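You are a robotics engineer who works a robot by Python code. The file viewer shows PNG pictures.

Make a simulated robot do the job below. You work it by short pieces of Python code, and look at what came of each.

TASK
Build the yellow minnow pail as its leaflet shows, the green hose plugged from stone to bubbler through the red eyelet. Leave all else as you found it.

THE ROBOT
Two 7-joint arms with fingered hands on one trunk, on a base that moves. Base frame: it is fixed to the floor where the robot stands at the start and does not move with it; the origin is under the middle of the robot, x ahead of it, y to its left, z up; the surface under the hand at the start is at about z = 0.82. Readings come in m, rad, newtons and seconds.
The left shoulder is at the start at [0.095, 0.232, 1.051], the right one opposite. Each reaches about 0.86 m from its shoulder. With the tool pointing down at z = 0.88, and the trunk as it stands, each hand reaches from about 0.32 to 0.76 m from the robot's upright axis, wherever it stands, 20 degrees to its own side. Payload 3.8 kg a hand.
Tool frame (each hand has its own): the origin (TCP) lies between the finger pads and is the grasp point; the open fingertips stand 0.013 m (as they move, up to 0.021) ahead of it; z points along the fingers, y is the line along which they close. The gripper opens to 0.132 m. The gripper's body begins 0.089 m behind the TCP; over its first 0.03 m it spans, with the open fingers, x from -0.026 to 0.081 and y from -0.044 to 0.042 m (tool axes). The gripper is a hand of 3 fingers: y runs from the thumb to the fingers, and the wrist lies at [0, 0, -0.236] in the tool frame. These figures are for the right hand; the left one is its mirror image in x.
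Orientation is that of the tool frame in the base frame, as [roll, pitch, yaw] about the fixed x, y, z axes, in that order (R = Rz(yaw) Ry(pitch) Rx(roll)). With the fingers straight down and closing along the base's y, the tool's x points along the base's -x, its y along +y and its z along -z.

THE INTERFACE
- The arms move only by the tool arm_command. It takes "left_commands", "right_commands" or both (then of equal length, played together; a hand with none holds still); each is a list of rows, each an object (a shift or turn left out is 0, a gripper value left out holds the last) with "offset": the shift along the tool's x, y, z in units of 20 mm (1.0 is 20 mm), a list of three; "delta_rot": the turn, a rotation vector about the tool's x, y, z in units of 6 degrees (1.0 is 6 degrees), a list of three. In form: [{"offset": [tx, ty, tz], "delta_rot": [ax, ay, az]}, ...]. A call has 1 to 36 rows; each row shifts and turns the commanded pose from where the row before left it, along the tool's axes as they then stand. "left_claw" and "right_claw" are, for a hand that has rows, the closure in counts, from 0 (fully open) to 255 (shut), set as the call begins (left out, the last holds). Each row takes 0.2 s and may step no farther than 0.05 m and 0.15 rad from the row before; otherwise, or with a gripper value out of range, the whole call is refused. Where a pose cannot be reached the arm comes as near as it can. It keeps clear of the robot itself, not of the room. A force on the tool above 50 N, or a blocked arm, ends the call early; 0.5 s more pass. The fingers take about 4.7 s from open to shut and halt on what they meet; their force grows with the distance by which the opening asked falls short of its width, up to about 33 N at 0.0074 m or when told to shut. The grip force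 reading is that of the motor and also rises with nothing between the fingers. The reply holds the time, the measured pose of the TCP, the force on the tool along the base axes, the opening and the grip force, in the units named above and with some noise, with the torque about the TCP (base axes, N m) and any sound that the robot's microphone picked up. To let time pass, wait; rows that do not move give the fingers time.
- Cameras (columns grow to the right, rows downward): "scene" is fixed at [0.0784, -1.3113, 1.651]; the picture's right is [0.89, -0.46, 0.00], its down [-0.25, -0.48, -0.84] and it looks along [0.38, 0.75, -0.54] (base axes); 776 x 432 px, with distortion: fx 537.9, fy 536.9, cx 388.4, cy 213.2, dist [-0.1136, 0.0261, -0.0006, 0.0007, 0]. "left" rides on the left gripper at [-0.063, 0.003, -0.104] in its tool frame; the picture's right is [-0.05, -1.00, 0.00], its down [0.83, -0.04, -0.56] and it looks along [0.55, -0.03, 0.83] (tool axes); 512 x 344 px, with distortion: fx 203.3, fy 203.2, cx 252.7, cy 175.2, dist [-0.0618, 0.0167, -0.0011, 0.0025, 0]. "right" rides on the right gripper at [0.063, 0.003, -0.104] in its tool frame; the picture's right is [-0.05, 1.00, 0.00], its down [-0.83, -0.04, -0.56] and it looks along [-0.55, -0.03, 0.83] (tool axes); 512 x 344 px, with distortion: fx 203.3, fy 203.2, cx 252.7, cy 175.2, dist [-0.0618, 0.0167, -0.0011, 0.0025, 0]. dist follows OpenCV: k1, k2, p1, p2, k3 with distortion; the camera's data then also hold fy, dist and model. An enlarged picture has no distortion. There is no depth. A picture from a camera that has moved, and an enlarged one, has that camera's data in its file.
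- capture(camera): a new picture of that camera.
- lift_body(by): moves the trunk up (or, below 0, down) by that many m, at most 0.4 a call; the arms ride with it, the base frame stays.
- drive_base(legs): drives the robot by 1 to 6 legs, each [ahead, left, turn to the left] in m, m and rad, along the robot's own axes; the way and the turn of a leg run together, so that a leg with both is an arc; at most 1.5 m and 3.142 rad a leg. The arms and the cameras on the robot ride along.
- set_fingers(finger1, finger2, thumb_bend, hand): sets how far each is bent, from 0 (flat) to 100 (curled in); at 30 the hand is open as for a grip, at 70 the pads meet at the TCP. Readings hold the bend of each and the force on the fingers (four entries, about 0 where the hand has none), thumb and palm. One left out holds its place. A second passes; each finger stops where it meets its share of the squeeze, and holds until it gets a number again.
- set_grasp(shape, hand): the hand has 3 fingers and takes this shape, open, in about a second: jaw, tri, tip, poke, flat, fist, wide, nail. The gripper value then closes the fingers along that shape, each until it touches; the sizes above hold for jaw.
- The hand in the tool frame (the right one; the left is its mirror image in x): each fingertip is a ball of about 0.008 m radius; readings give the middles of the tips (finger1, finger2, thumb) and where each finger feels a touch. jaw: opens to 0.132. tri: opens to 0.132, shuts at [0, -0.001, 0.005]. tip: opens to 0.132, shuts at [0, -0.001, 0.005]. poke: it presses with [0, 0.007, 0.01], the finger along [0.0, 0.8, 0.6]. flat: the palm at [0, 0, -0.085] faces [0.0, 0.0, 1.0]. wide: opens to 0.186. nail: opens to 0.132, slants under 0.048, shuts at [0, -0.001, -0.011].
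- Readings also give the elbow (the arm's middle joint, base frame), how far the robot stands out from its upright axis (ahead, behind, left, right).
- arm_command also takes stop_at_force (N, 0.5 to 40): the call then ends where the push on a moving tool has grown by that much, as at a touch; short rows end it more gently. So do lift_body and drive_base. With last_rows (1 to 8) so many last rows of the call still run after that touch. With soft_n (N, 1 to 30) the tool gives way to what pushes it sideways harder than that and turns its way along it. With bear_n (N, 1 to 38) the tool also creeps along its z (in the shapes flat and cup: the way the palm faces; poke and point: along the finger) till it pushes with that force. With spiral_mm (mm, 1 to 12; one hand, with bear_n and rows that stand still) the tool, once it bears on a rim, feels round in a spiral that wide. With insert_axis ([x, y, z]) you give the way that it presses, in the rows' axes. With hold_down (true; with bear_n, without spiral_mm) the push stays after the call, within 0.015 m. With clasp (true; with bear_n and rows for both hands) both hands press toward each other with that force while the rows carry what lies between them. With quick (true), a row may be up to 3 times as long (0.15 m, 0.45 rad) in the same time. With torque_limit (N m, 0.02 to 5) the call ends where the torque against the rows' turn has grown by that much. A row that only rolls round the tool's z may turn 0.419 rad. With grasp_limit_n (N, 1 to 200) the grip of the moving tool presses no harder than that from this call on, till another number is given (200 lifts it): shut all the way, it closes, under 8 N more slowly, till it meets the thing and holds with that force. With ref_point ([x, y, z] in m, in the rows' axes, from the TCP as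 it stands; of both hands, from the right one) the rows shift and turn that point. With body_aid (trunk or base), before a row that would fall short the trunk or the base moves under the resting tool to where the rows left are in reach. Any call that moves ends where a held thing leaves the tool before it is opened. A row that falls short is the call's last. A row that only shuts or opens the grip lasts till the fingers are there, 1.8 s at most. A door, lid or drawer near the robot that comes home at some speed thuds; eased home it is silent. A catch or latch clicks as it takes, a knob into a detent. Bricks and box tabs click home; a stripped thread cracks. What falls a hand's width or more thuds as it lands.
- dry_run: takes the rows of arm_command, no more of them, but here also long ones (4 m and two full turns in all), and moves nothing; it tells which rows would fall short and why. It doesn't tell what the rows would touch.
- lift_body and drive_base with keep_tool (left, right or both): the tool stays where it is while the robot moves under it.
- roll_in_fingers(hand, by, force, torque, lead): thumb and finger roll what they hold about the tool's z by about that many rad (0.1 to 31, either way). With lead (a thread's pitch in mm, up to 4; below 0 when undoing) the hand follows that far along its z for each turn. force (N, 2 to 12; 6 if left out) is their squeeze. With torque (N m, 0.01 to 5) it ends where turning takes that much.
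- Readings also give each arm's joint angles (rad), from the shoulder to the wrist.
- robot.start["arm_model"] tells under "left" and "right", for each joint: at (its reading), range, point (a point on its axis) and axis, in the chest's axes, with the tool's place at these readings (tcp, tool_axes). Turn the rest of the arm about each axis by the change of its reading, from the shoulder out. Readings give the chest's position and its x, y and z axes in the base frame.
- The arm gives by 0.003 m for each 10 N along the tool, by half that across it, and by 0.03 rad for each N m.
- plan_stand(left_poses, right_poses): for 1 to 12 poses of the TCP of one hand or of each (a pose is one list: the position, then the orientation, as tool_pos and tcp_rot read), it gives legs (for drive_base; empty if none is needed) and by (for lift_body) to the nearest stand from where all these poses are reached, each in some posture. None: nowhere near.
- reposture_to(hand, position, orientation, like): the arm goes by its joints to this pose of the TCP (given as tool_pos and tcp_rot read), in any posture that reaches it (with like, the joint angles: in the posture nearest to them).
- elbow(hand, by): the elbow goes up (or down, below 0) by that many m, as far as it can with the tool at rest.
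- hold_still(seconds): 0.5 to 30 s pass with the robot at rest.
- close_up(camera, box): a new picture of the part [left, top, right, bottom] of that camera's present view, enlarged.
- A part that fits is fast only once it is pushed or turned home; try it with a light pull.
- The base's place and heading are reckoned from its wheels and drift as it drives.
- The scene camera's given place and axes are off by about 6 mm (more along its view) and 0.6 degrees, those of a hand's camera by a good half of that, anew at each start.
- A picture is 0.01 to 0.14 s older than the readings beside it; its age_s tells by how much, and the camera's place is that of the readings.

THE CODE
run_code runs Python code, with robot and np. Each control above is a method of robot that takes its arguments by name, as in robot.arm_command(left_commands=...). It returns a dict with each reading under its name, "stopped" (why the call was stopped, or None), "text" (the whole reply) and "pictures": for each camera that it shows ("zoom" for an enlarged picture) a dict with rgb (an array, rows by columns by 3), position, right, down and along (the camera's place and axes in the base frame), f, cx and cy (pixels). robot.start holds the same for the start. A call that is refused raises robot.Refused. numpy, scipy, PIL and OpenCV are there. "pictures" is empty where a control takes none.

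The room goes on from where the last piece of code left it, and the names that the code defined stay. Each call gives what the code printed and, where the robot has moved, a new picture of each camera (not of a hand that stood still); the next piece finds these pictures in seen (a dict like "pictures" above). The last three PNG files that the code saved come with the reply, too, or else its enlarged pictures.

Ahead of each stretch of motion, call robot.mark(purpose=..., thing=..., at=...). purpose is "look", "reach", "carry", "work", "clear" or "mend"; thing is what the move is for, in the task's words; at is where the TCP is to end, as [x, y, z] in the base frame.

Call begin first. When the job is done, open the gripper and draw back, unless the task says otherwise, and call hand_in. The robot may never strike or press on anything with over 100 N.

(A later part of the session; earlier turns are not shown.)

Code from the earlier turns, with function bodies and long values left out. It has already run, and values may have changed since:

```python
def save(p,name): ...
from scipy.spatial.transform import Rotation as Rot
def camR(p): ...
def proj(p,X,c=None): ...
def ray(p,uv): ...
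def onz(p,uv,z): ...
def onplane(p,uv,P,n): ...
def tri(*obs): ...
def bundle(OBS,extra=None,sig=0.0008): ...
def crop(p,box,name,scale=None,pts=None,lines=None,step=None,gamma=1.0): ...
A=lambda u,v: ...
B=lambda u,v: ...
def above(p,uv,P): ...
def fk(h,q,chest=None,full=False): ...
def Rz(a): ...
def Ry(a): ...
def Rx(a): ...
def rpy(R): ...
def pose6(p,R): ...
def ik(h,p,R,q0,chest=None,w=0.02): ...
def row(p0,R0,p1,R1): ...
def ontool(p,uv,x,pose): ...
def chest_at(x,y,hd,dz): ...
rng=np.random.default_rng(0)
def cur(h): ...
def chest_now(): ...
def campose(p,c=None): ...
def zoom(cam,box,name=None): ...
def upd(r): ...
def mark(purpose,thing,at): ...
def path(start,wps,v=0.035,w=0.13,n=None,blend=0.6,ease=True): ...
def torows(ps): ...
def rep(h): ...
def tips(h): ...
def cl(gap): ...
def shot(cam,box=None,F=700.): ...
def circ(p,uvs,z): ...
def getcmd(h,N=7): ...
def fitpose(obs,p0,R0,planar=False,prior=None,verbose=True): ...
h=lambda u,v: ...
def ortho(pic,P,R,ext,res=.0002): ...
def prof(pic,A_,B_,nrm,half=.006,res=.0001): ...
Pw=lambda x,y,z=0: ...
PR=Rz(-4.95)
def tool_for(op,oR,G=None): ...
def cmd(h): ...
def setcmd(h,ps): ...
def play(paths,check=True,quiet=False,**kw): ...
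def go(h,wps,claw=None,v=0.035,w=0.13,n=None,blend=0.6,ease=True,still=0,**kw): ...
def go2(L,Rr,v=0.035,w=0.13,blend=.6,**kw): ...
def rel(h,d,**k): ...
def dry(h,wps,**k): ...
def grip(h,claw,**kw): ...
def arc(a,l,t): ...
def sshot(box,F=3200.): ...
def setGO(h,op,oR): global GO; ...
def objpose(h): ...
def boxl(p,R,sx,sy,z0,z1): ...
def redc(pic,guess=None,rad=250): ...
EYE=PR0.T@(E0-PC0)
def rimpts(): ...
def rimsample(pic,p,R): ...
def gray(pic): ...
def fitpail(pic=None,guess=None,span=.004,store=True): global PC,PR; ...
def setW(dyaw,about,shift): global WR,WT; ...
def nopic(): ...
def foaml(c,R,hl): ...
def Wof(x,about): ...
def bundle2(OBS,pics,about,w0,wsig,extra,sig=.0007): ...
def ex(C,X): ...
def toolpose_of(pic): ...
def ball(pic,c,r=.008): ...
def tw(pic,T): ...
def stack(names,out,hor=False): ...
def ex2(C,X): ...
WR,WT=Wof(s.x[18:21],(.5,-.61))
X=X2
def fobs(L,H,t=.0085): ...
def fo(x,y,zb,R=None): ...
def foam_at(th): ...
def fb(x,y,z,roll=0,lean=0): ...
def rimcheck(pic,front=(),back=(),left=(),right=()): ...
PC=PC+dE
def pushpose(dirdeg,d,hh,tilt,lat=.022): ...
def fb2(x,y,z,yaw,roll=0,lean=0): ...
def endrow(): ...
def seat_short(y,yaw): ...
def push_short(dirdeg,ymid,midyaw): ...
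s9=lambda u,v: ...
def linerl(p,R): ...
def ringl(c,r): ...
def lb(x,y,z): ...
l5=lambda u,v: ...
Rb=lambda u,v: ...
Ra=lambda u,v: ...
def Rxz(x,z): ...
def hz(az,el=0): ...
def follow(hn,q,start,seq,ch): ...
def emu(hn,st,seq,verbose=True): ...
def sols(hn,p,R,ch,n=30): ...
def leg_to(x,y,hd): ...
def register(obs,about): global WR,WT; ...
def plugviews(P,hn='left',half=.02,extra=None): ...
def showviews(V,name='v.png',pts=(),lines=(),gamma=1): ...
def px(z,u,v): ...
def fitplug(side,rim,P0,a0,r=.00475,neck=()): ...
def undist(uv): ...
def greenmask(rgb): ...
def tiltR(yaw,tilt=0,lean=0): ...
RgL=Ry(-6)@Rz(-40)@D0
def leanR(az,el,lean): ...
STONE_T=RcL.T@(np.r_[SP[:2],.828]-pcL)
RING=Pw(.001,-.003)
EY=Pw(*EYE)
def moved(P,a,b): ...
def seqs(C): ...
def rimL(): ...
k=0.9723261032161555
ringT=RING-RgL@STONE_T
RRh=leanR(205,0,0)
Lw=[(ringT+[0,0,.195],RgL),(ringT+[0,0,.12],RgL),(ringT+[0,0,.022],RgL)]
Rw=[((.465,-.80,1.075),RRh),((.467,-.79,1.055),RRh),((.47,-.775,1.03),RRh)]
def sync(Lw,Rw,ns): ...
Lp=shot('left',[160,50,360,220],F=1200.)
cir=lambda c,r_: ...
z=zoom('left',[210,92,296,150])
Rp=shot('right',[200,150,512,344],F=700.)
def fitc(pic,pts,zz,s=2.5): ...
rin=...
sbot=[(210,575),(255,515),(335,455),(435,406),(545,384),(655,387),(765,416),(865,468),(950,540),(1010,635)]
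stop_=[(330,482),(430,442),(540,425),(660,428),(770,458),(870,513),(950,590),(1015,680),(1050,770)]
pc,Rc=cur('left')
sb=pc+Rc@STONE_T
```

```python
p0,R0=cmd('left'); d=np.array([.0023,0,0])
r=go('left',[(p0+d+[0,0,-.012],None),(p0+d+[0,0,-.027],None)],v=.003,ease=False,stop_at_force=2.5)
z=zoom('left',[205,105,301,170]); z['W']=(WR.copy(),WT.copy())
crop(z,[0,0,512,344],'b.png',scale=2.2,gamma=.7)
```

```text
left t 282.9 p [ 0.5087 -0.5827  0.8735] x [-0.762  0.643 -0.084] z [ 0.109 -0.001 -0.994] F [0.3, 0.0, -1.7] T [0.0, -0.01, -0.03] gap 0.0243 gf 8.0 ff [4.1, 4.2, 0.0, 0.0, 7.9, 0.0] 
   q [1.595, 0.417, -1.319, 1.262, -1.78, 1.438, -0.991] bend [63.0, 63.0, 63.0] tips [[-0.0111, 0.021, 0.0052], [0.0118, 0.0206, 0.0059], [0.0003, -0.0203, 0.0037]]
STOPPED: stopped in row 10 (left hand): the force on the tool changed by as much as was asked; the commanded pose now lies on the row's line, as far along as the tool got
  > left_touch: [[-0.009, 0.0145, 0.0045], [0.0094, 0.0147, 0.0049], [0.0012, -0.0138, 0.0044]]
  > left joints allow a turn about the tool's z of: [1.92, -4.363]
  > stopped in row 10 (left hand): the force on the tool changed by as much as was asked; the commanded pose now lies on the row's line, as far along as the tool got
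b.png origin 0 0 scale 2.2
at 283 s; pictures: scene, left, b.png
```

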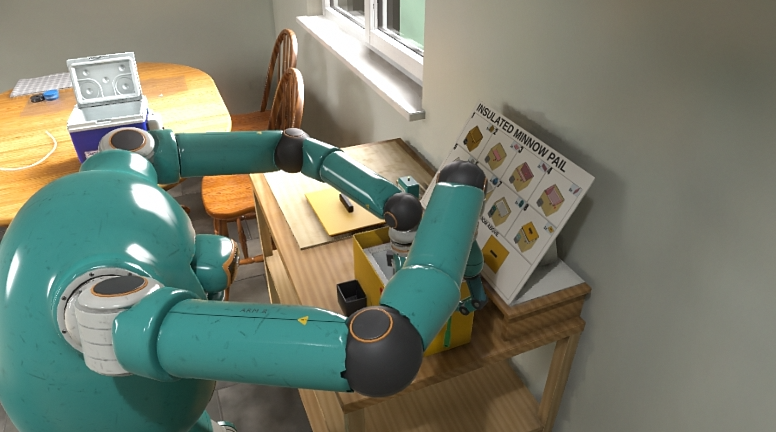

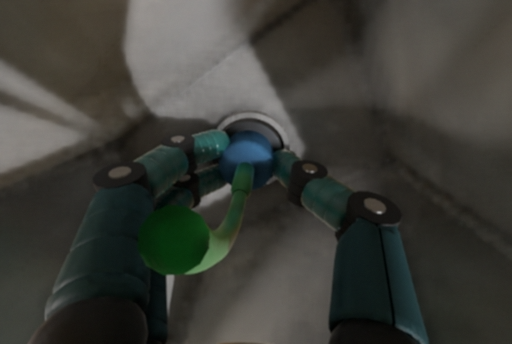

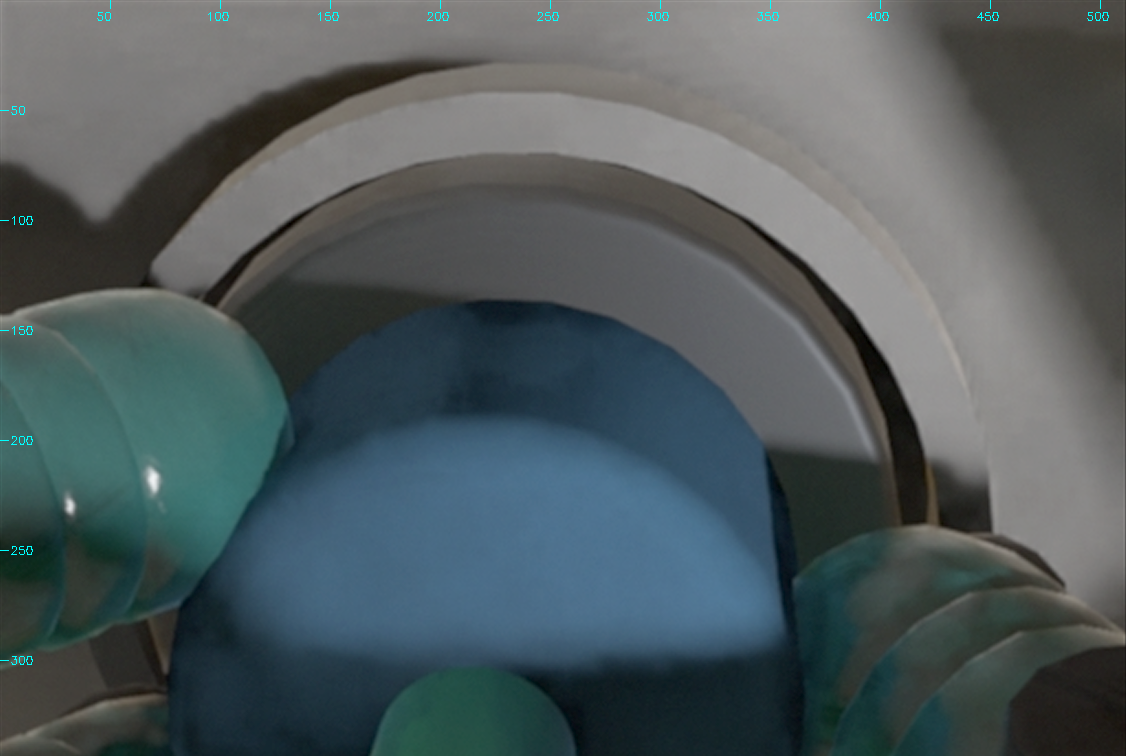

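```python
p0,R0=cmd('left')
mark('clear','air stone',p0+[0,0,.17])
r=go('left',[(p0+[0,0,-.0005],None)],n=1,ease=False,claw=cl(.040),still=3,quiet=True)
r=go('left',[(p0+[0,0,.055],None)],v=.012)
z=zoom('left',[205,70,301,135]); z['W']=(WR.copy(),WT.copy())
crop(z,[0,0,512,344],'b.png',scale=1.6,gamma=.7)
```

```text
left t 286.5 p [ 0.5073 -0.5833  0.9275] x [-0.763  0.641 -0.076] z [ 0.101  0.002 -0.995] F [-0.2, -0.1, 0.2] T [-0.01, 0.01, 0.0] gap 0.0388 gf 0.1 ff [0.0, 0.0, 0.0, 0.0, 0.0, 0.0] 
   q [1.674, 0.45, -1.274, 1.29, -1.712, 1.524, -0.99] bend [58.0, 58.0, 58.0] tips [[-0.0121, 0.027, 0.0045], [0.0121, 0.0277, 0.0053], [-0.0001, -0.0287, 0.0036]]
  > left joints allow a turn about the tool's z of: [1.92, -4.014]
b.png origin 0 0 scale 1.6
at 287 s; pictures: scene, left, b.png
```

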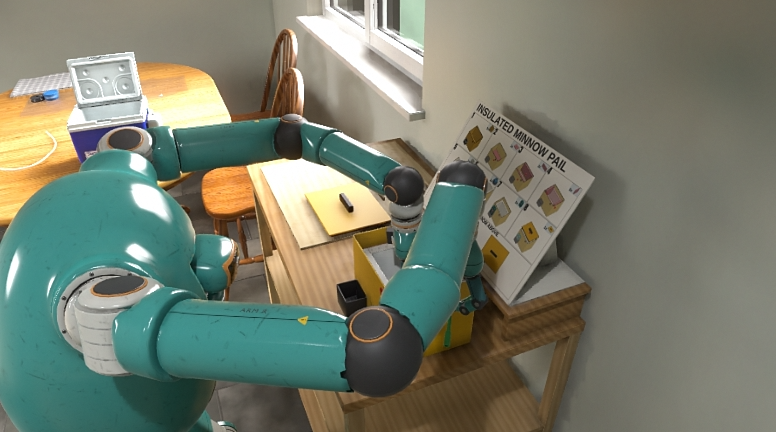

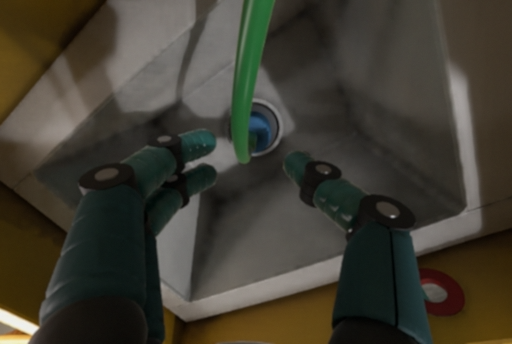

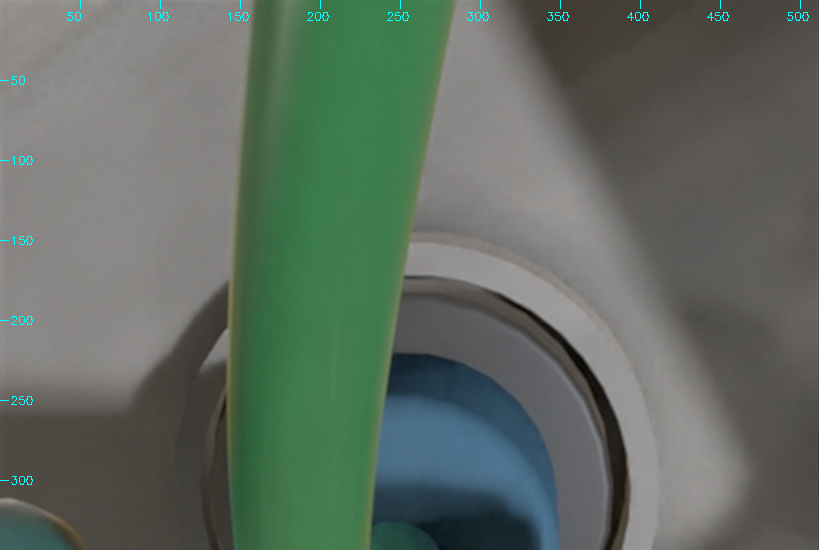

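```python
E1=shot('left',[400,250,486,330],F=1200.)
BUB=np.array([.7064,-.2143,.9287]); Rb=leanR(176,25,0)
pb=BUB+[0,0,-.018]-Rb[:,2]*.005
p0,R0=cmd('left')
mark('reach','bubbler',pb)
r=go('left',[(p0+[0,0,.075],R0)],v=.03,ease=False,n=3,quiet=True) if False else None
Lw=[(p0+[0,0,.125],R0),((.56,-.40,1.06),leanR(165,15,0)),(pb-Rb[:,2]*.085,Rb),(pb-Rb[:,2]*.045,Rb)]
r=go('left',Lw,v=.03,claw=cl(.072))
Lp=shot('left',[100,30,420,220],F=800.)
def bubl(c,yaw): return boxl(c-[0,0,.0495],Rz(yaw),[.038,.054,.099])
crop(Lp,[0,0,Lp['rgb'].shape[1],Lp['rgb'].shape[0]],'b.png',pts=[BUB+Rz(-4)@[a*.019,b*.027,0] for a in(-1,1) for b in(-1,1)]+[BUB,BUB+[0,0,.011]],gamma=.8)
```

```text
left t 291.2 p [ 0.6854 -0.2115  0.9554] x [-0.905  0.062 -0.421] z [ 0.42  -0.035 -0.907] F [-0.1, -0.9, -0.2] T [-0.03, -0.03, 0.01] gap 0.0713 gf 0.1 ff [0.0, 0.1, 0.0, 0.0, 0.1, 0.0] 
   q [1.4, 1.11, -1.098, 1.192, -1.777, 1.166, -1.126] bend [49.0, 48.0, 48.0] tips [[-0.0116, 0.0423, 0.0051], [0.0117, 0.0439, 0.006], [-0.0002, -0.0452, 0.0045]]
  > left joints allow a turn about the tool's z of: [1.745, -4.189]
b.png origin 0 0 scale 0.8381689232753062
at 291 s; pictures: scene, left, b.png
```

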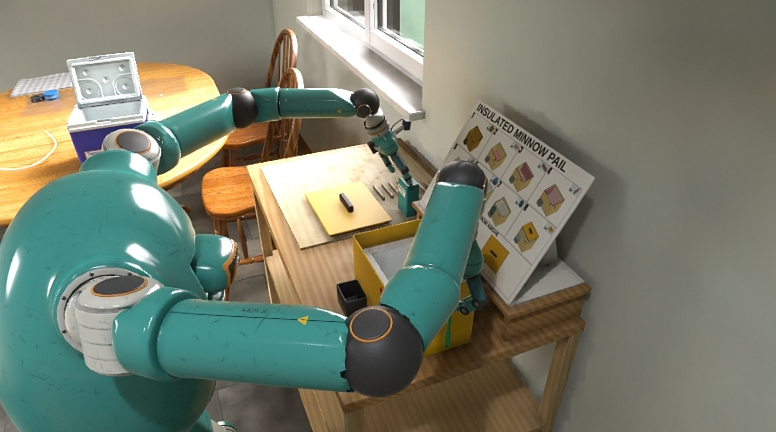

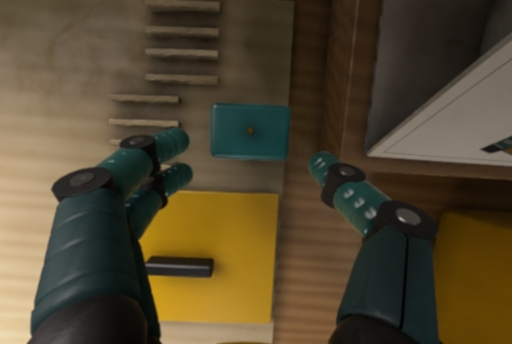

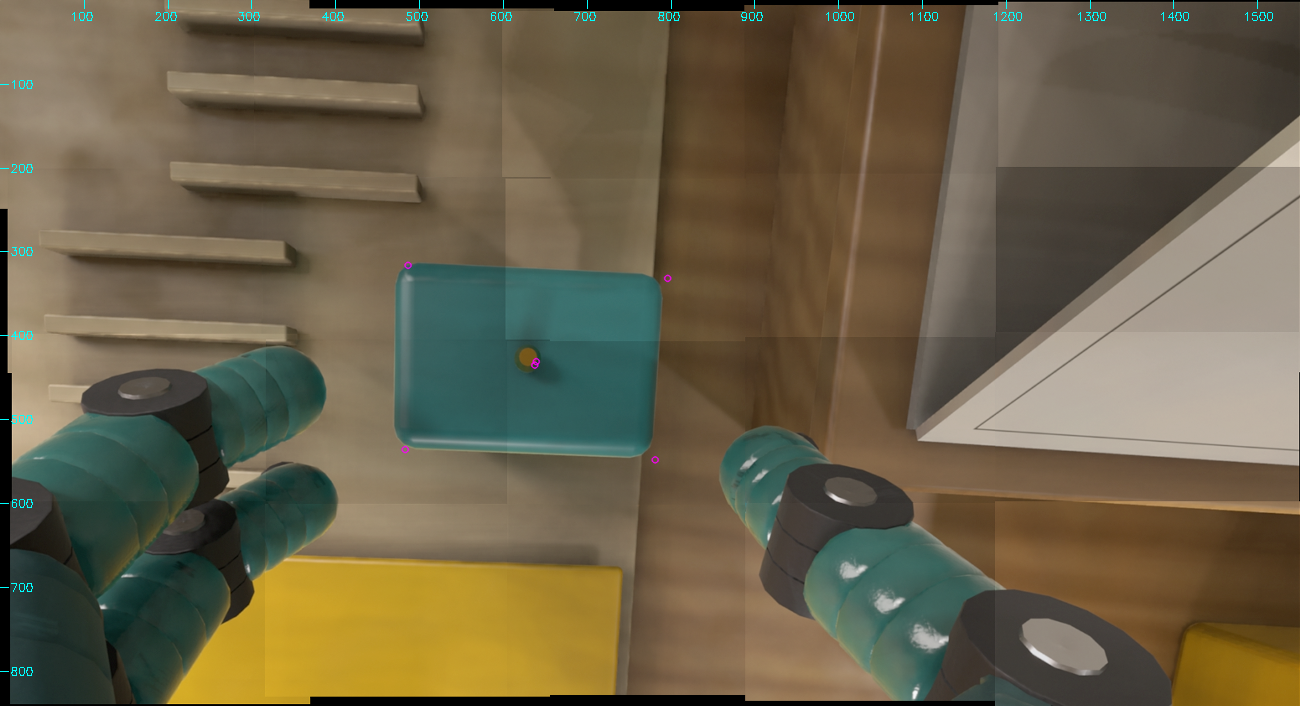

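```python
r=go('left',[(pb+[.0005,0,0],Rb)],v=.012,quiet=True)
grip('left',255,grasp_limit_n=12)
V=plugviews(BUB,'left',.06); showviews(V,'v.png',pts=[BUB+[0,0,.011]],lines=boxl(BUB,Rz(-4),.019,.027,-.1,0),gamma=.8)
```

```text
left t 294.3 p [ 0.7048 -0.2144  0.915 ] x [-0.904  0.061 -0.423] z [ 0.422 -0.032 -0.906] F [0.4, 0.5, 0.1] T [0.03, 0.0, -0.02] gap 0.0534 gf 12.1 ff [5.5, 5.2, 0.0, 0.0, 10.6, 0.1] 
   q [1.374, 1.009, -1.114, 1.04, -1.792, 1.096, -1.189] bend [54.0, 54.0, 54.0] tips [[-0.012, 0.0351, 0.0047], [0.0121, 0.035, 0.0042], [-0.0006, -0.0358, 0.0042]]
  > left_touch: [[-0.012, 0.0288, 0.0047], [0.0123, 0.0285, 0.0051], [-0.0002, -0.0292, 0.0042]]
  > left joints allow a turn about the tool's z of: [1.745, -4.189]
at 294 s; pictures: scene, left, v.png
```

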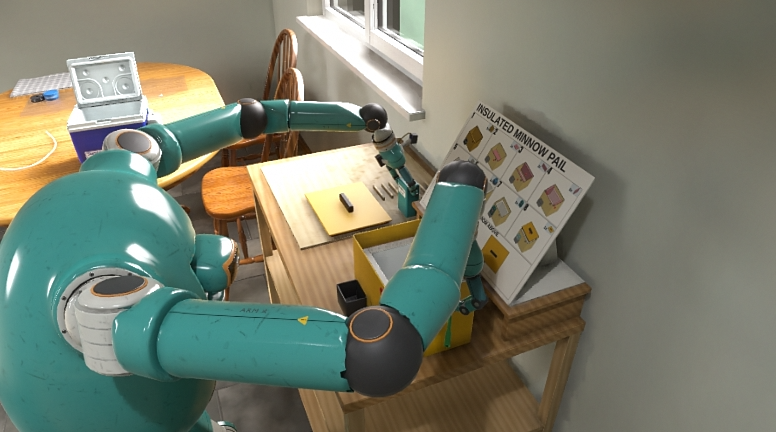

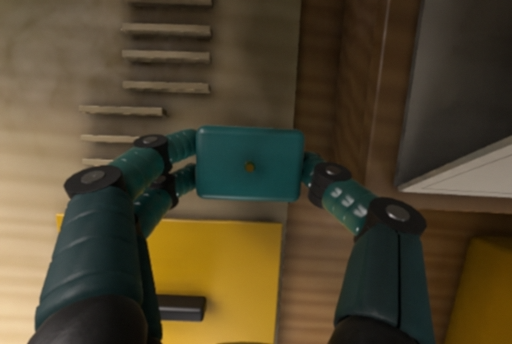

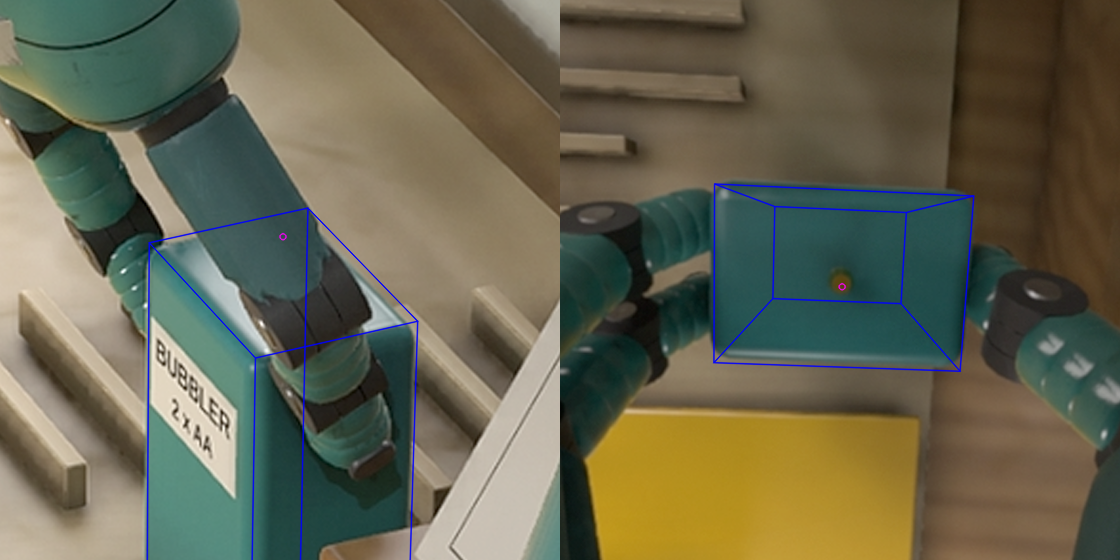

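```python
pc,Rc=cur('left'); BT=Rc.T@(BUB+[.0007,0,0]-pc); BR=Rc.T@Rz(-4)
S=sshot([325,265,385,330]); 
PK=Pw(-.112,.062); PK[2]=.891
crop(S,[0,0,S['rgb'].shape[1],S['rgb'].shape[0]],'a.png',lines=boxl(PK,PR,.024,.033,-.05,0)[1:2],gamma=.6)
Rp_=PR@BR.T; top=PK+[0,0,.1007+.016]+PR@[-.003,0,0]; ph=top-Rp_@BT
mark('carry','bubbler',ph+[0.003,0,-.065])
p0,R0=cmd('left')
r=go('left',[(p0+[-.005,0,.06],R0),((.42,-.33,1.01),Rp_),(ph+[-.014,.06,.012],Rp_),(ph,Rp_)],v=.028)
V=plugviews(PK+[0,0,.01],'left',.06); 
def bubL():
    pc,Rc=cur('left'); return boxl(pc+Rc@BT,Rc@BR,.019,.027,-.1007,0)
showviews(V,'v.png',lines=bubL()+boxl(PK,PR,.024,.033,-.05,0)[1:2],gamma=.7)
```

```text
a.png origin 0 0 scale 1.2345679012345678
left t 299.1 p [ 0.3963 -0.5085  0.9935] x [-0.904  0.078 -0.421] z [ 0.42  -0.039 -0.907] F [0.9, 0.4, -2.8] T [0.02, 0.02, 0.0] gap 0.053 gf 12.1 ff [5.4, 5.4, 0.1, 0.0, 10.8, 0.1] 
   q [1.625, 0.761, -1.173, 2.208, -1.948, 1.712, 0.188] bend [54.0, 54.0, 54.0] tips [[-0.012, 0.0351, 0.0047], [0.0121, 0.035, 0.0042], [-0.0006, -0.0358, 0.0042]]
  > left_touch: [[-0.0115, 0.0293, 0.005], [0.0123, 0.0288, 0.0053], [-0.0001, -0.0289, 0.0042]]
  > left joints allow a turn about the tool's z of: [3.316, -2.967]
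at 299 s; pictures: scene, left, a.png, v.png
```

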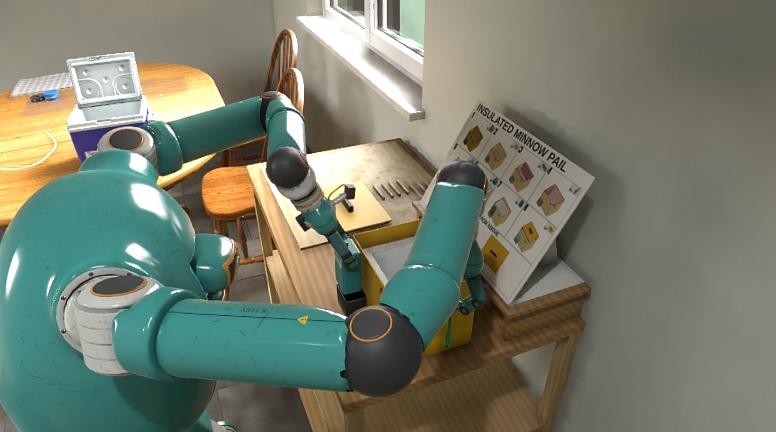

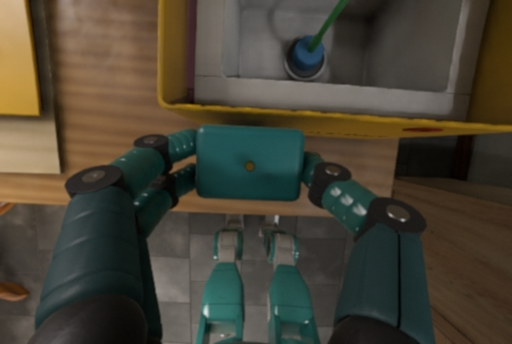

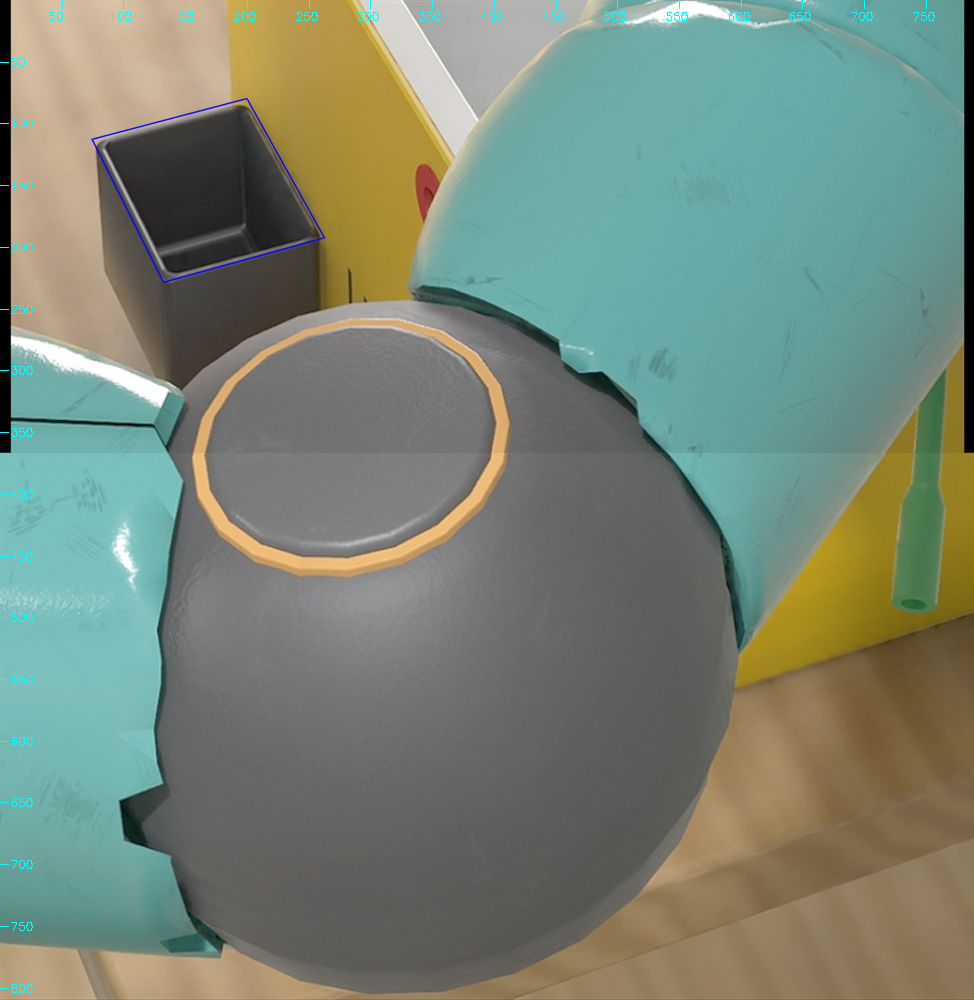

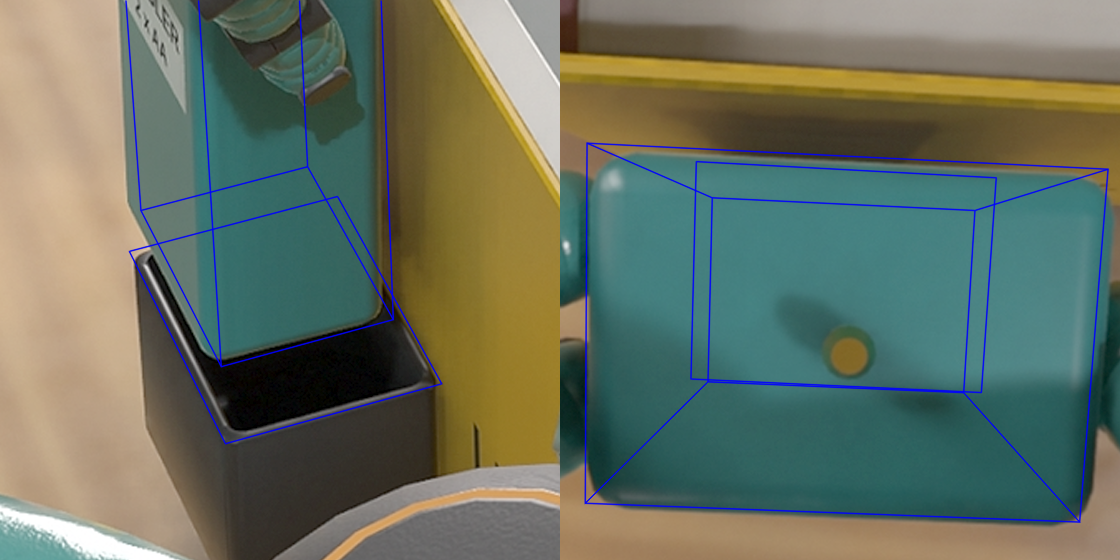

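```python
V=plugviews(PK+[0,0,.01],'right',.06)
showviews(V,'v.png',lines=[bubL()[0]]+boxl(PK,PR,.024,.033,-.05,0)[1:2],gamma=.6)
Lp=shot('left',[140,70,480,220],F=800.)
crop(Lp,[0,0,Lp['rgb'].shape[1],Lp['rgb'].shape[0]],'b.png',lines=rimL()+[bubL()[1]],pts=[EY],gamma=.7)
```

```text
b.png origin 0 0 scale 0.8485639686684073
at 299 s; pictures: v.png, b.png
```

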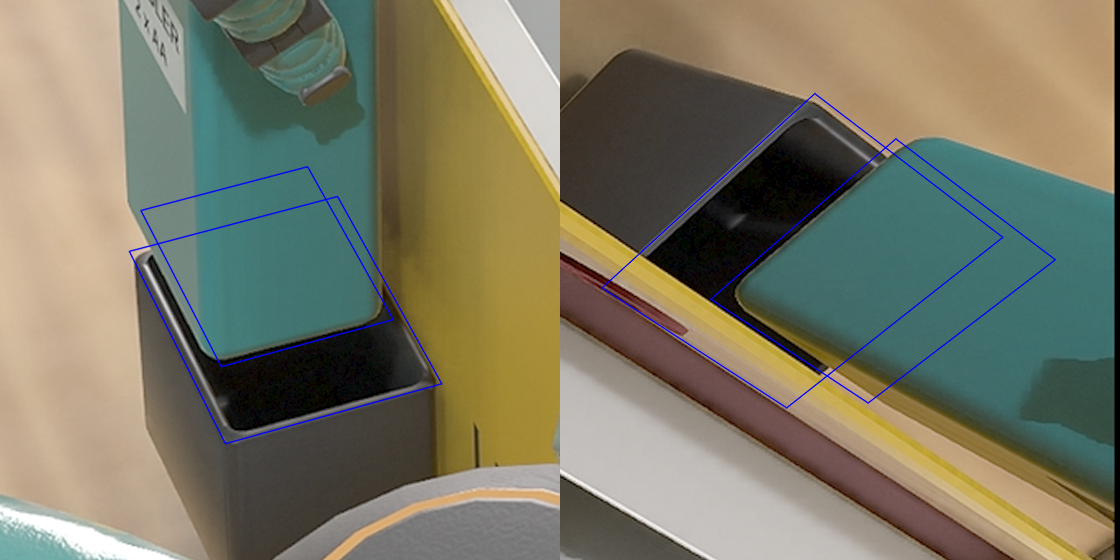

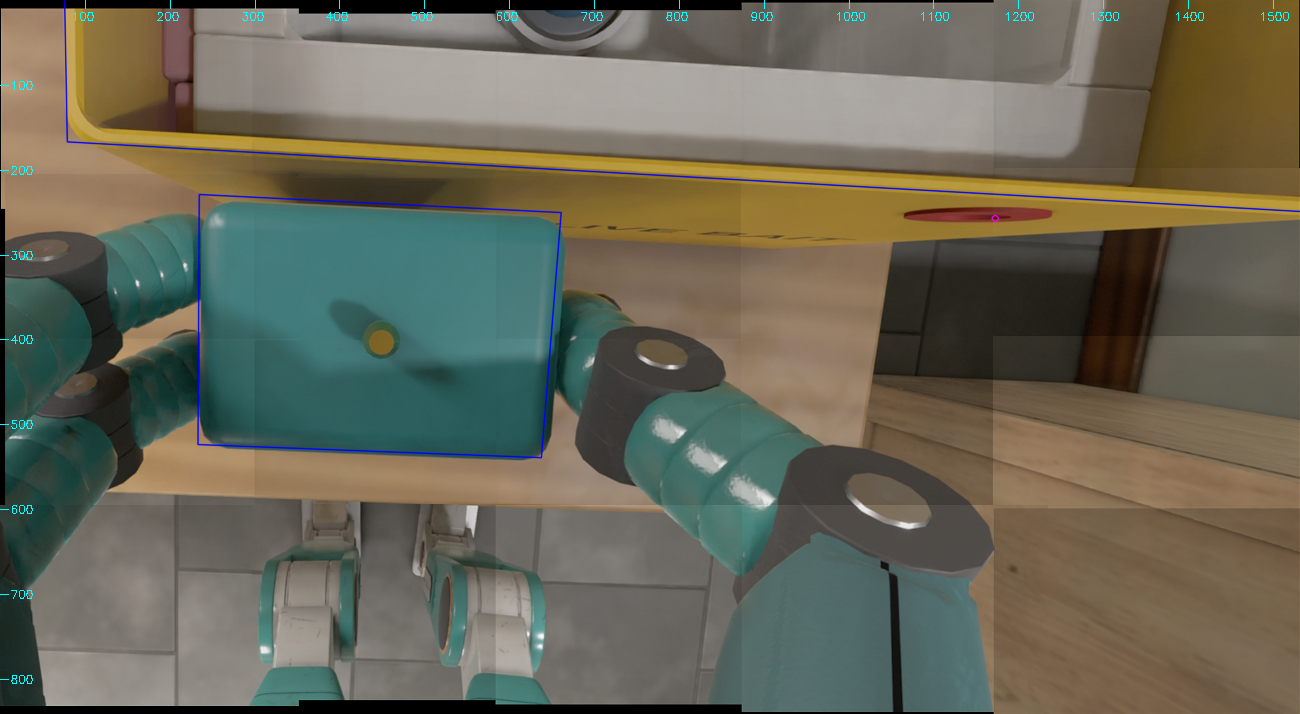

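```python
p0,R0=cmd('left'); pc,Rc=cur('left'); print(p0,pc, (pc+Rc@BT-PC)@PR)
R1=PR@Ry(-1.0)@PR.T@R0; print((R1@R0.T@[0,0,-.087]).round(4))
d=PR@[-.1116-((pc+Rc@BT-PC)@PR)[0]+.0007,.062-((pc+Rc@BT-PC)@PR)[1],0]; print(d)
r=go('left',[(p0+d+[0,0,-.008],R1),(p0+d+[0,0,-.075],R1)],v=.005,ease=False,stop_at_force=2.5)
V=plugviews(PK+[0,0,.01],'left',.06)
showviews(V,'v.png',lines=boxl(PK,PR,.024,.033,-.05,0)[1:2],gamma=.6)
```

```text
[ 0.3962 -0.5086  0.994 ] [ 0.3963 -0.5085  0.9935] [-0.115   0.0621  0.0107]
[ 0.0015 -0.0001 -0.087 ]
[ 0.004  -0.0005  0.    ]
left t 302.7 p [ 0.4008 -0.5098  0.9303] x [-0.894  0.081 -0.441] z [ 0.439 -0.042 -0.897] F [0.2, 0.2, -0.9] T [0.02, 0.01, 0.02] gap 0.053 gf 11.7 ff [5.5, 6.3, 0.1, 0.1, 11.6, 0.0] 
   q [1.52, 0.728, -1.288, 2.199, -2.143, 1.648, 0.202] bend [54.0, 54.0, 54.0] tips [[-0.012, 0.0351, 0.0047], [0.0121, 0.035, 0.0042], [-0.0006, -0.0358, 0.0042]]
STOPPED: stopped in row 16 (left hand): the force on the tool changed by as much as was asked; the commanded pose now lies on the row's line, as far along as the tool got
  > left_touch: [[-0.0126, 0.0287, 0.0048], [0.0123, 0.0282, 0.0048], [-0.0004, -0.0293, 0.0044]]
  > left joints allow a turn about the tool's z of: [4.014, -3.142]
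  > stopped in row 16 (left hand): the force on the tool changed by as much as was asked; the commanded pose now lies on the row's line, as far along as the tool got
at 303 s; pictures: scene, left, v.png
```

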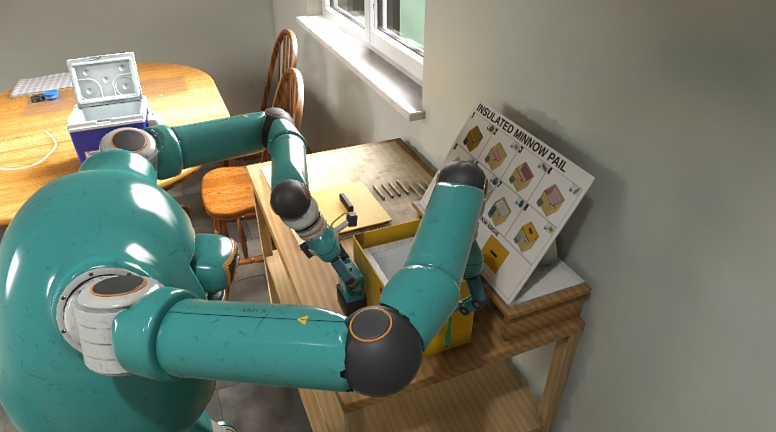

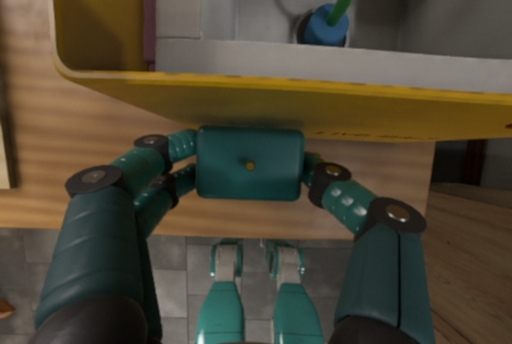

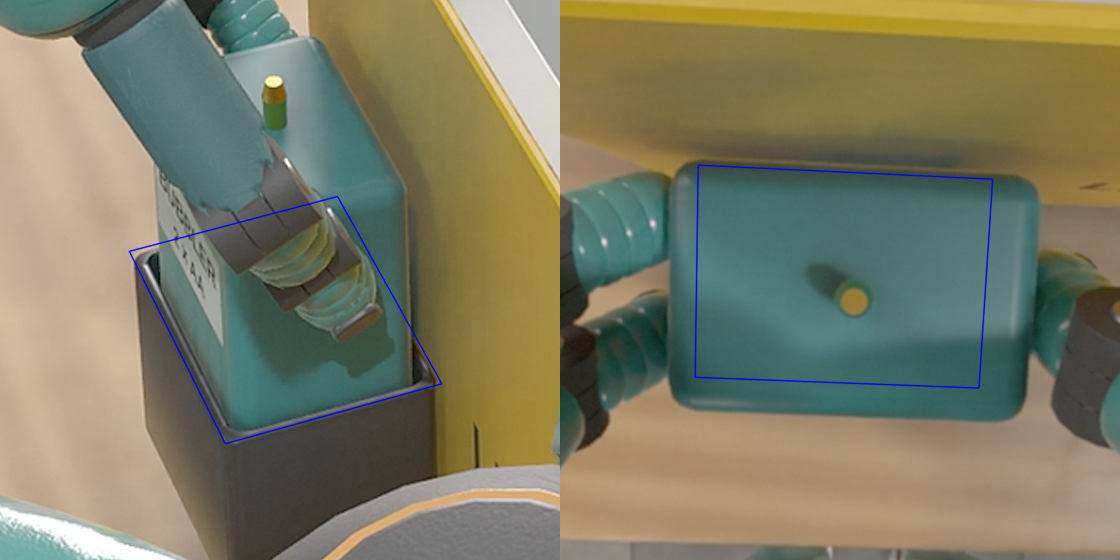

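```python
pc,Rc=cur('left'); NB=pc+Rc@BT+[0,0,.011]; print('nipple',NB)
pc,Rc=cur('right'); Pg=pc+Rc@[.055,-.022,.008]
V=plugviews(Pg,'right',.035); showviews(V,'v.png',pts=[Pg],gamma=.7)
crop(E1,[0,0,E1['rgb'].shape[1],E1['rgb'].shape[0]],'b.png',pts=[Pw(*(np.array(EYE)+[.0055,0,0])),EY],scale=1.2,gamma=.6)
```

```text
nipple [ 0.4028 -0.5097  0.955 ]
b.png origin 0 0 scale 1.2
at 303 s; pictures: v.png, b.png
```

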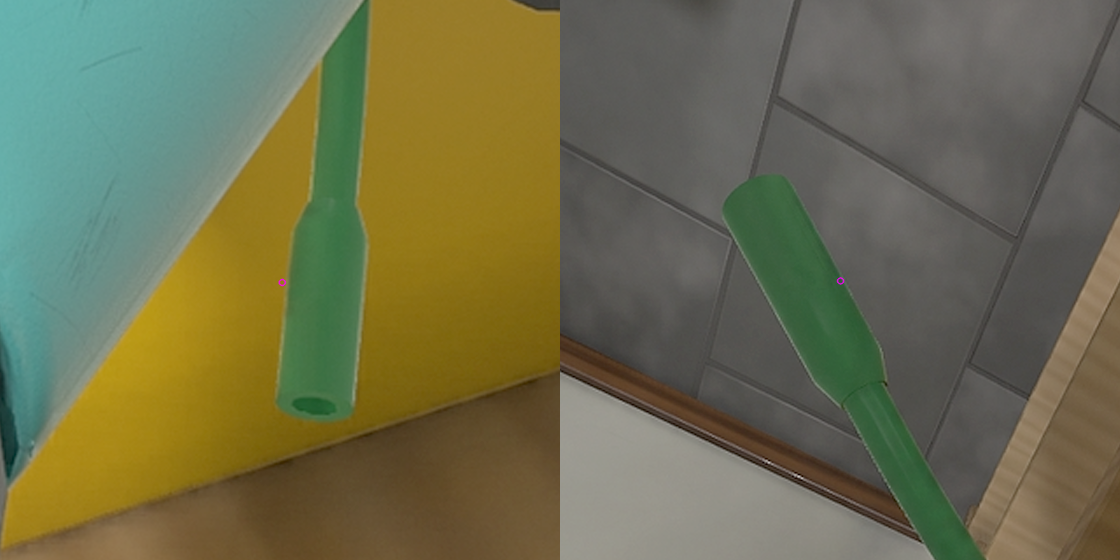

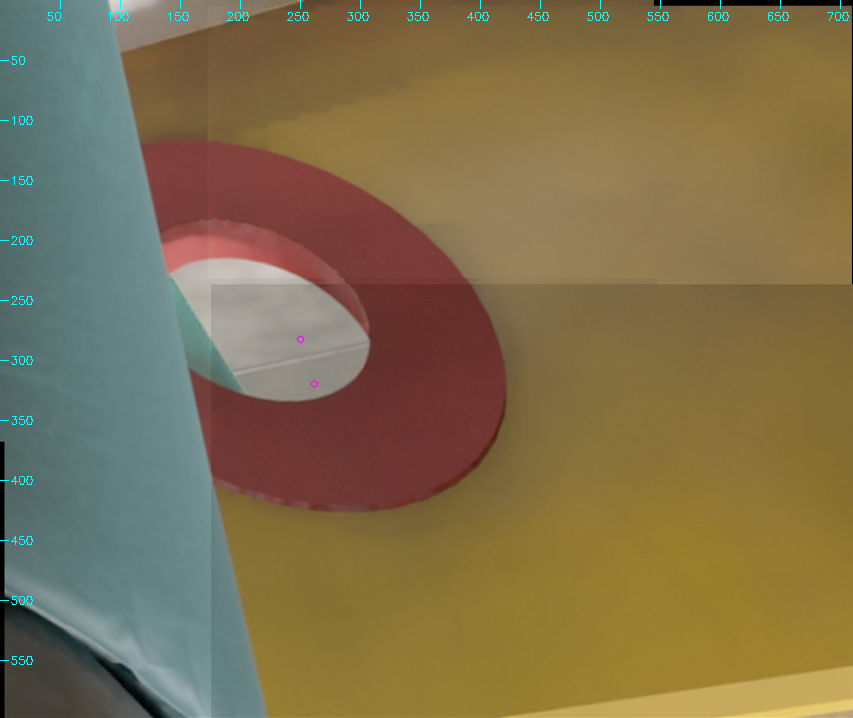

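```python
a,b=V
side=[px(a,290,250),px(a,284,320),px(a,277,392),px(a,367,255),px(a,361,330),px(a,354,400),px(b,730,230),px(b,770,305),px(b,810,378),px(b,792,192),px(b,835,270),px(b,876,343)]
rim=[px(a,315,421),px(a,290,415),px(a,342,419),px(b,750,179),px(b,730,195),px(b,772,175)]
neck=[px(a,334,203),px(b,866,394)]
P,ax=fitplug(side,rim,pc+Rc@[.065,-.028,.012],Rc@[.88,-.36,.3],neck=neck)
PT=(P-pc)@Rc; PA=ax@Rc; print(PT,PA,'yaw',np.degrees(np.arctan2(PA[1],PA[0])),'droop',np.degrees(np.arcsin(PA[2])))
```

```text
tip [ 0.4272 -0.8317  1.014 ] axis [-0.553 -0.743 -0.376] res [ 0.06  0.01  0.07  0.04  0.09 -0.05 -0.07  0.11  0.16 -0.18 -0.1   0.07  0.05  0.07 -0.15  0.06 -0.16  0.02 -0.04  0.06  0.03  0.27 -0.05  0.08]
[ 0.0636 -0.0328  0.0158] [ 0.8161 -0.4385  0.3763] yaw -28.25166656358979 droop 22.105814609584776
at 303 s; pictures: none, as the robot has not moved
```

```python
EI=Pw(*(np.array(EYE)+[.0055,0,0])); U=-PR[:,0]; azU=np.degrees(np.arctan2(U[1],U[0]))
def thrR(dyaw,pitch,lean):
    R=leanR(azU-dyaw,0,0); R=Rot.from_rotvec(PR[:,1]*np.radians(pitch)).as_matrix()@R; return Rot.from_rotvec(U*np.radians(lean)).as_matrix()@R
def disc(c,r_,hw): 
    t=np.linspace(0,6.28,16); return np.concatenate([np.c_[np.full(16,c[0]+s*hw),c[1]+r_*np.cos(t),c[2]+r_*np.sin(t)] for s in(-1,1)])
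def caps(a,b,r_):
    d=rng.normal(size=(150,3)); d/=np.linalg.norm(d,axis=1)[:,None]; return np.concatenate([np.array(a)*(1-t)+np.array(b)*t+r_*d for t in np.linspace(0,1,5)])
def nailpts(g=0):
    out=[]
    for x,s,tip,dip,pip in [(0,-1,(.009,-.011),(.029,-.016),(.050,-.044)),(.012,1,(.0055,-.010),(.026,-.018),(.050,-.042)),(-.012,1,(.0055,-.010),(.026,-.018),(.050,-.042))]:
        A=[x,s*(tip[0]+g),tip[1]];B=[x,s*(dip[0]+g),dip[1]];Cc=[x,s*(pip[0]+g*.7),pip[1]];Dd=[x,s*.03,-.09]
        out+=[caps(A,B,.0083),caps(B,Cc,.0095),caps(Cc,Dd,.011),disc(B,.0095,.011),disc(Cc,.011,.0115),np.array([[x+a,s*(tip[0]+g)+b,-.001] for a in(-.005,.005) for b in(-.005,.003)])]
    return np.concatenate(out)
NP=nailpts()
def clear(p,R,pts=NP):
    Q=(pts@R.T+p-PC)@PR; low=Q[:,2]<0.001
    fl=(abs(Q[:,0])>.0595)|(abs(Q[:,1])>.084)
    return [round(float(v)*1e3,1) for v in ((Q[low,0]+.085).min() if low.any() else 1,(Q[low,1]+.11).min() if low.any() else 1,(Q[fl,2]+.0365).min() if fl.any() else 1)]
GP=np.array([0,-.002,-.005])
for lean in [0,6,12]:
    R=thrR(28,21,lean); p=EI-U*.01-R@PT; print(lean,'axis',((R@PA)@PR).round(2),'grip',((p+R@GP-EI)@PR).round(4),clear(p,R),clear(p+U*.042,R))
    R=thrR(12,20,lean+4); p=EI+PR@[.02,.005,-.003]-R@GP; print('   end',clear(p,R))
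R0t=thrR(28,21,5); p0t=EI-U*.012-R0t@PT
Rw=[((.485,-.72,1.045),thrR(0,8,0)),(p0t+[.005,.005,.06],R0t),(p0t,R0t)]
R1t=thrR(12,20,10); p1t=EI+PR@[.02,.005,-.003]-R1t@GP
dry('right',Rw+[(p0t+U*.044,R0t),(p1t,R1t),(p1t+[.02,0,.08],R1t)],v=.02)
```

```text
0 axis [-1.   -0.   -0.02] grip [ 0.0834 -0.0027 -0.0059] [62.1, 5.3, 12.2] [20.1, 5.3, 12.2]
   end [4.5, 11.7, 7.9]
6 axis [-1.   -0.01 -0.02] grip [ 0.0834 -0.0033 -0.0055] [62.1, 9.5, 15.3] [20.1, 9.5, 15.3]
   end [4.5, 17.3, 8.5]
12 axis [-1.   -0.01 -0.02] grip [ 0.0834 -0.0038 -0.0052] [62.1, 11.9, 17.4] [20.1, 11.9, 18.4]
   end [4.5, 20.5, 7.4]
22 rows: every row is in reach
at 303 s; pictures: scene
```

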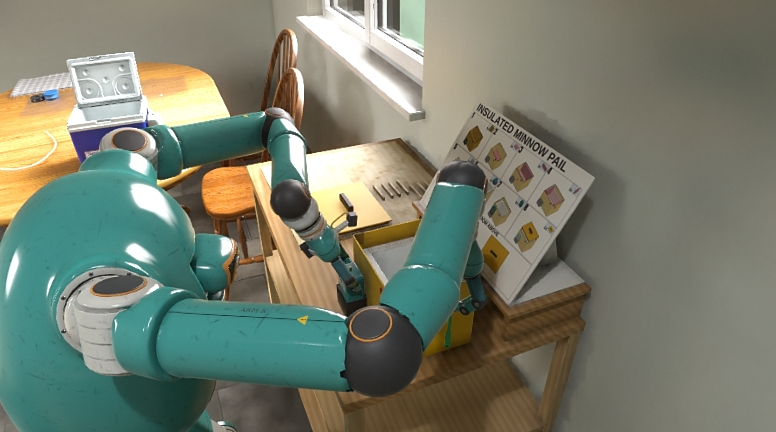

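```python
p0,R0=cmd('left'); pv=Pw(-.088,.095,.026); Rv=leanR(azU,18,0)
mark('clear','bubbler',pv)
r=upd(robot.set_grasp(shape='nail',hand='left'))
R0t=thrR(28,21,7); p0t=EI-U*.014-R0t@PT
mark('carry','green hose to the red eyelet',p0t)
Rw=[((.49,-.715,1.05),thrR(0,8,0)),(p0t+[.005,.008,.065],R0t),(p0t,R0t)]
Lw=[(p0+[-.008,0,.055],R0),(p0+[.0,.012,.093],Rv),(pv,Rv)]
r=play(sync(Lw,Rw,[6,6,5]),left_claw=cl(.024))
V=plugviews(EI-U*.012,'right',.03,extra='left'); showviews(V,'v.png',pts=[EI],gamma=.7)
```

```text
left t 307.8 p [ 0.4273 -0.4773  1.0221] x [-0.947  0.09  -0.308] z [ 0.307 -0.028 -0.951] F [-0.1, 0.0, 0.3] T [-0.03, 0.02, -0.02] gap 0.0237 gf 0.1 ff [0.1, 0.0, 0.0, 0.1, 0.0, 0.1] 
   q [1.621, 0.871, -1.072, 2.073, -1.766, 1.696, -0.049] bend [69.0, 69.0, 52.0] tips [[-0.0121, 0.0192, -0.0104], [0.0126, 0.0204, -0.0111], [-0.0003, -0.0214, -0.012]]
  > left joints allow a turn about the tool's z of: [2.967, -3.142]
  > right joints allow a turn about the tool's z of: [3.491, -2.618]
right t 307.8 p [ 0.5058 -0.644   0.9651] x [-0.776  0.578  0.253] z [-0.365 -0.084 -0.927] F [0.1, -0.5, 0.1] T [-0.02, -0.02, 0.04] gap 0.0 gf 8.1 ff [0.0, 0.0, 0.0, 0.1, 0.0, 0.0] 
   q [1.772, 0.358, -1.368, 0.654, 1.784, -1.895, -0.396] bend [76.0, 76.0, 86.0] tips [[0.0123, 0.0055, -0.0101], [-0.0121, 0.0051, -0.0097], [0.0006, -0.008, -0.0105]]
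  > left joints allow a turn about the tool's z of: [2.967, -3.142]
  > right joints allow a turn about the tool's z of: [3.491, -2.618]
at 308 s; pictures: scene, right, left, v.png
```

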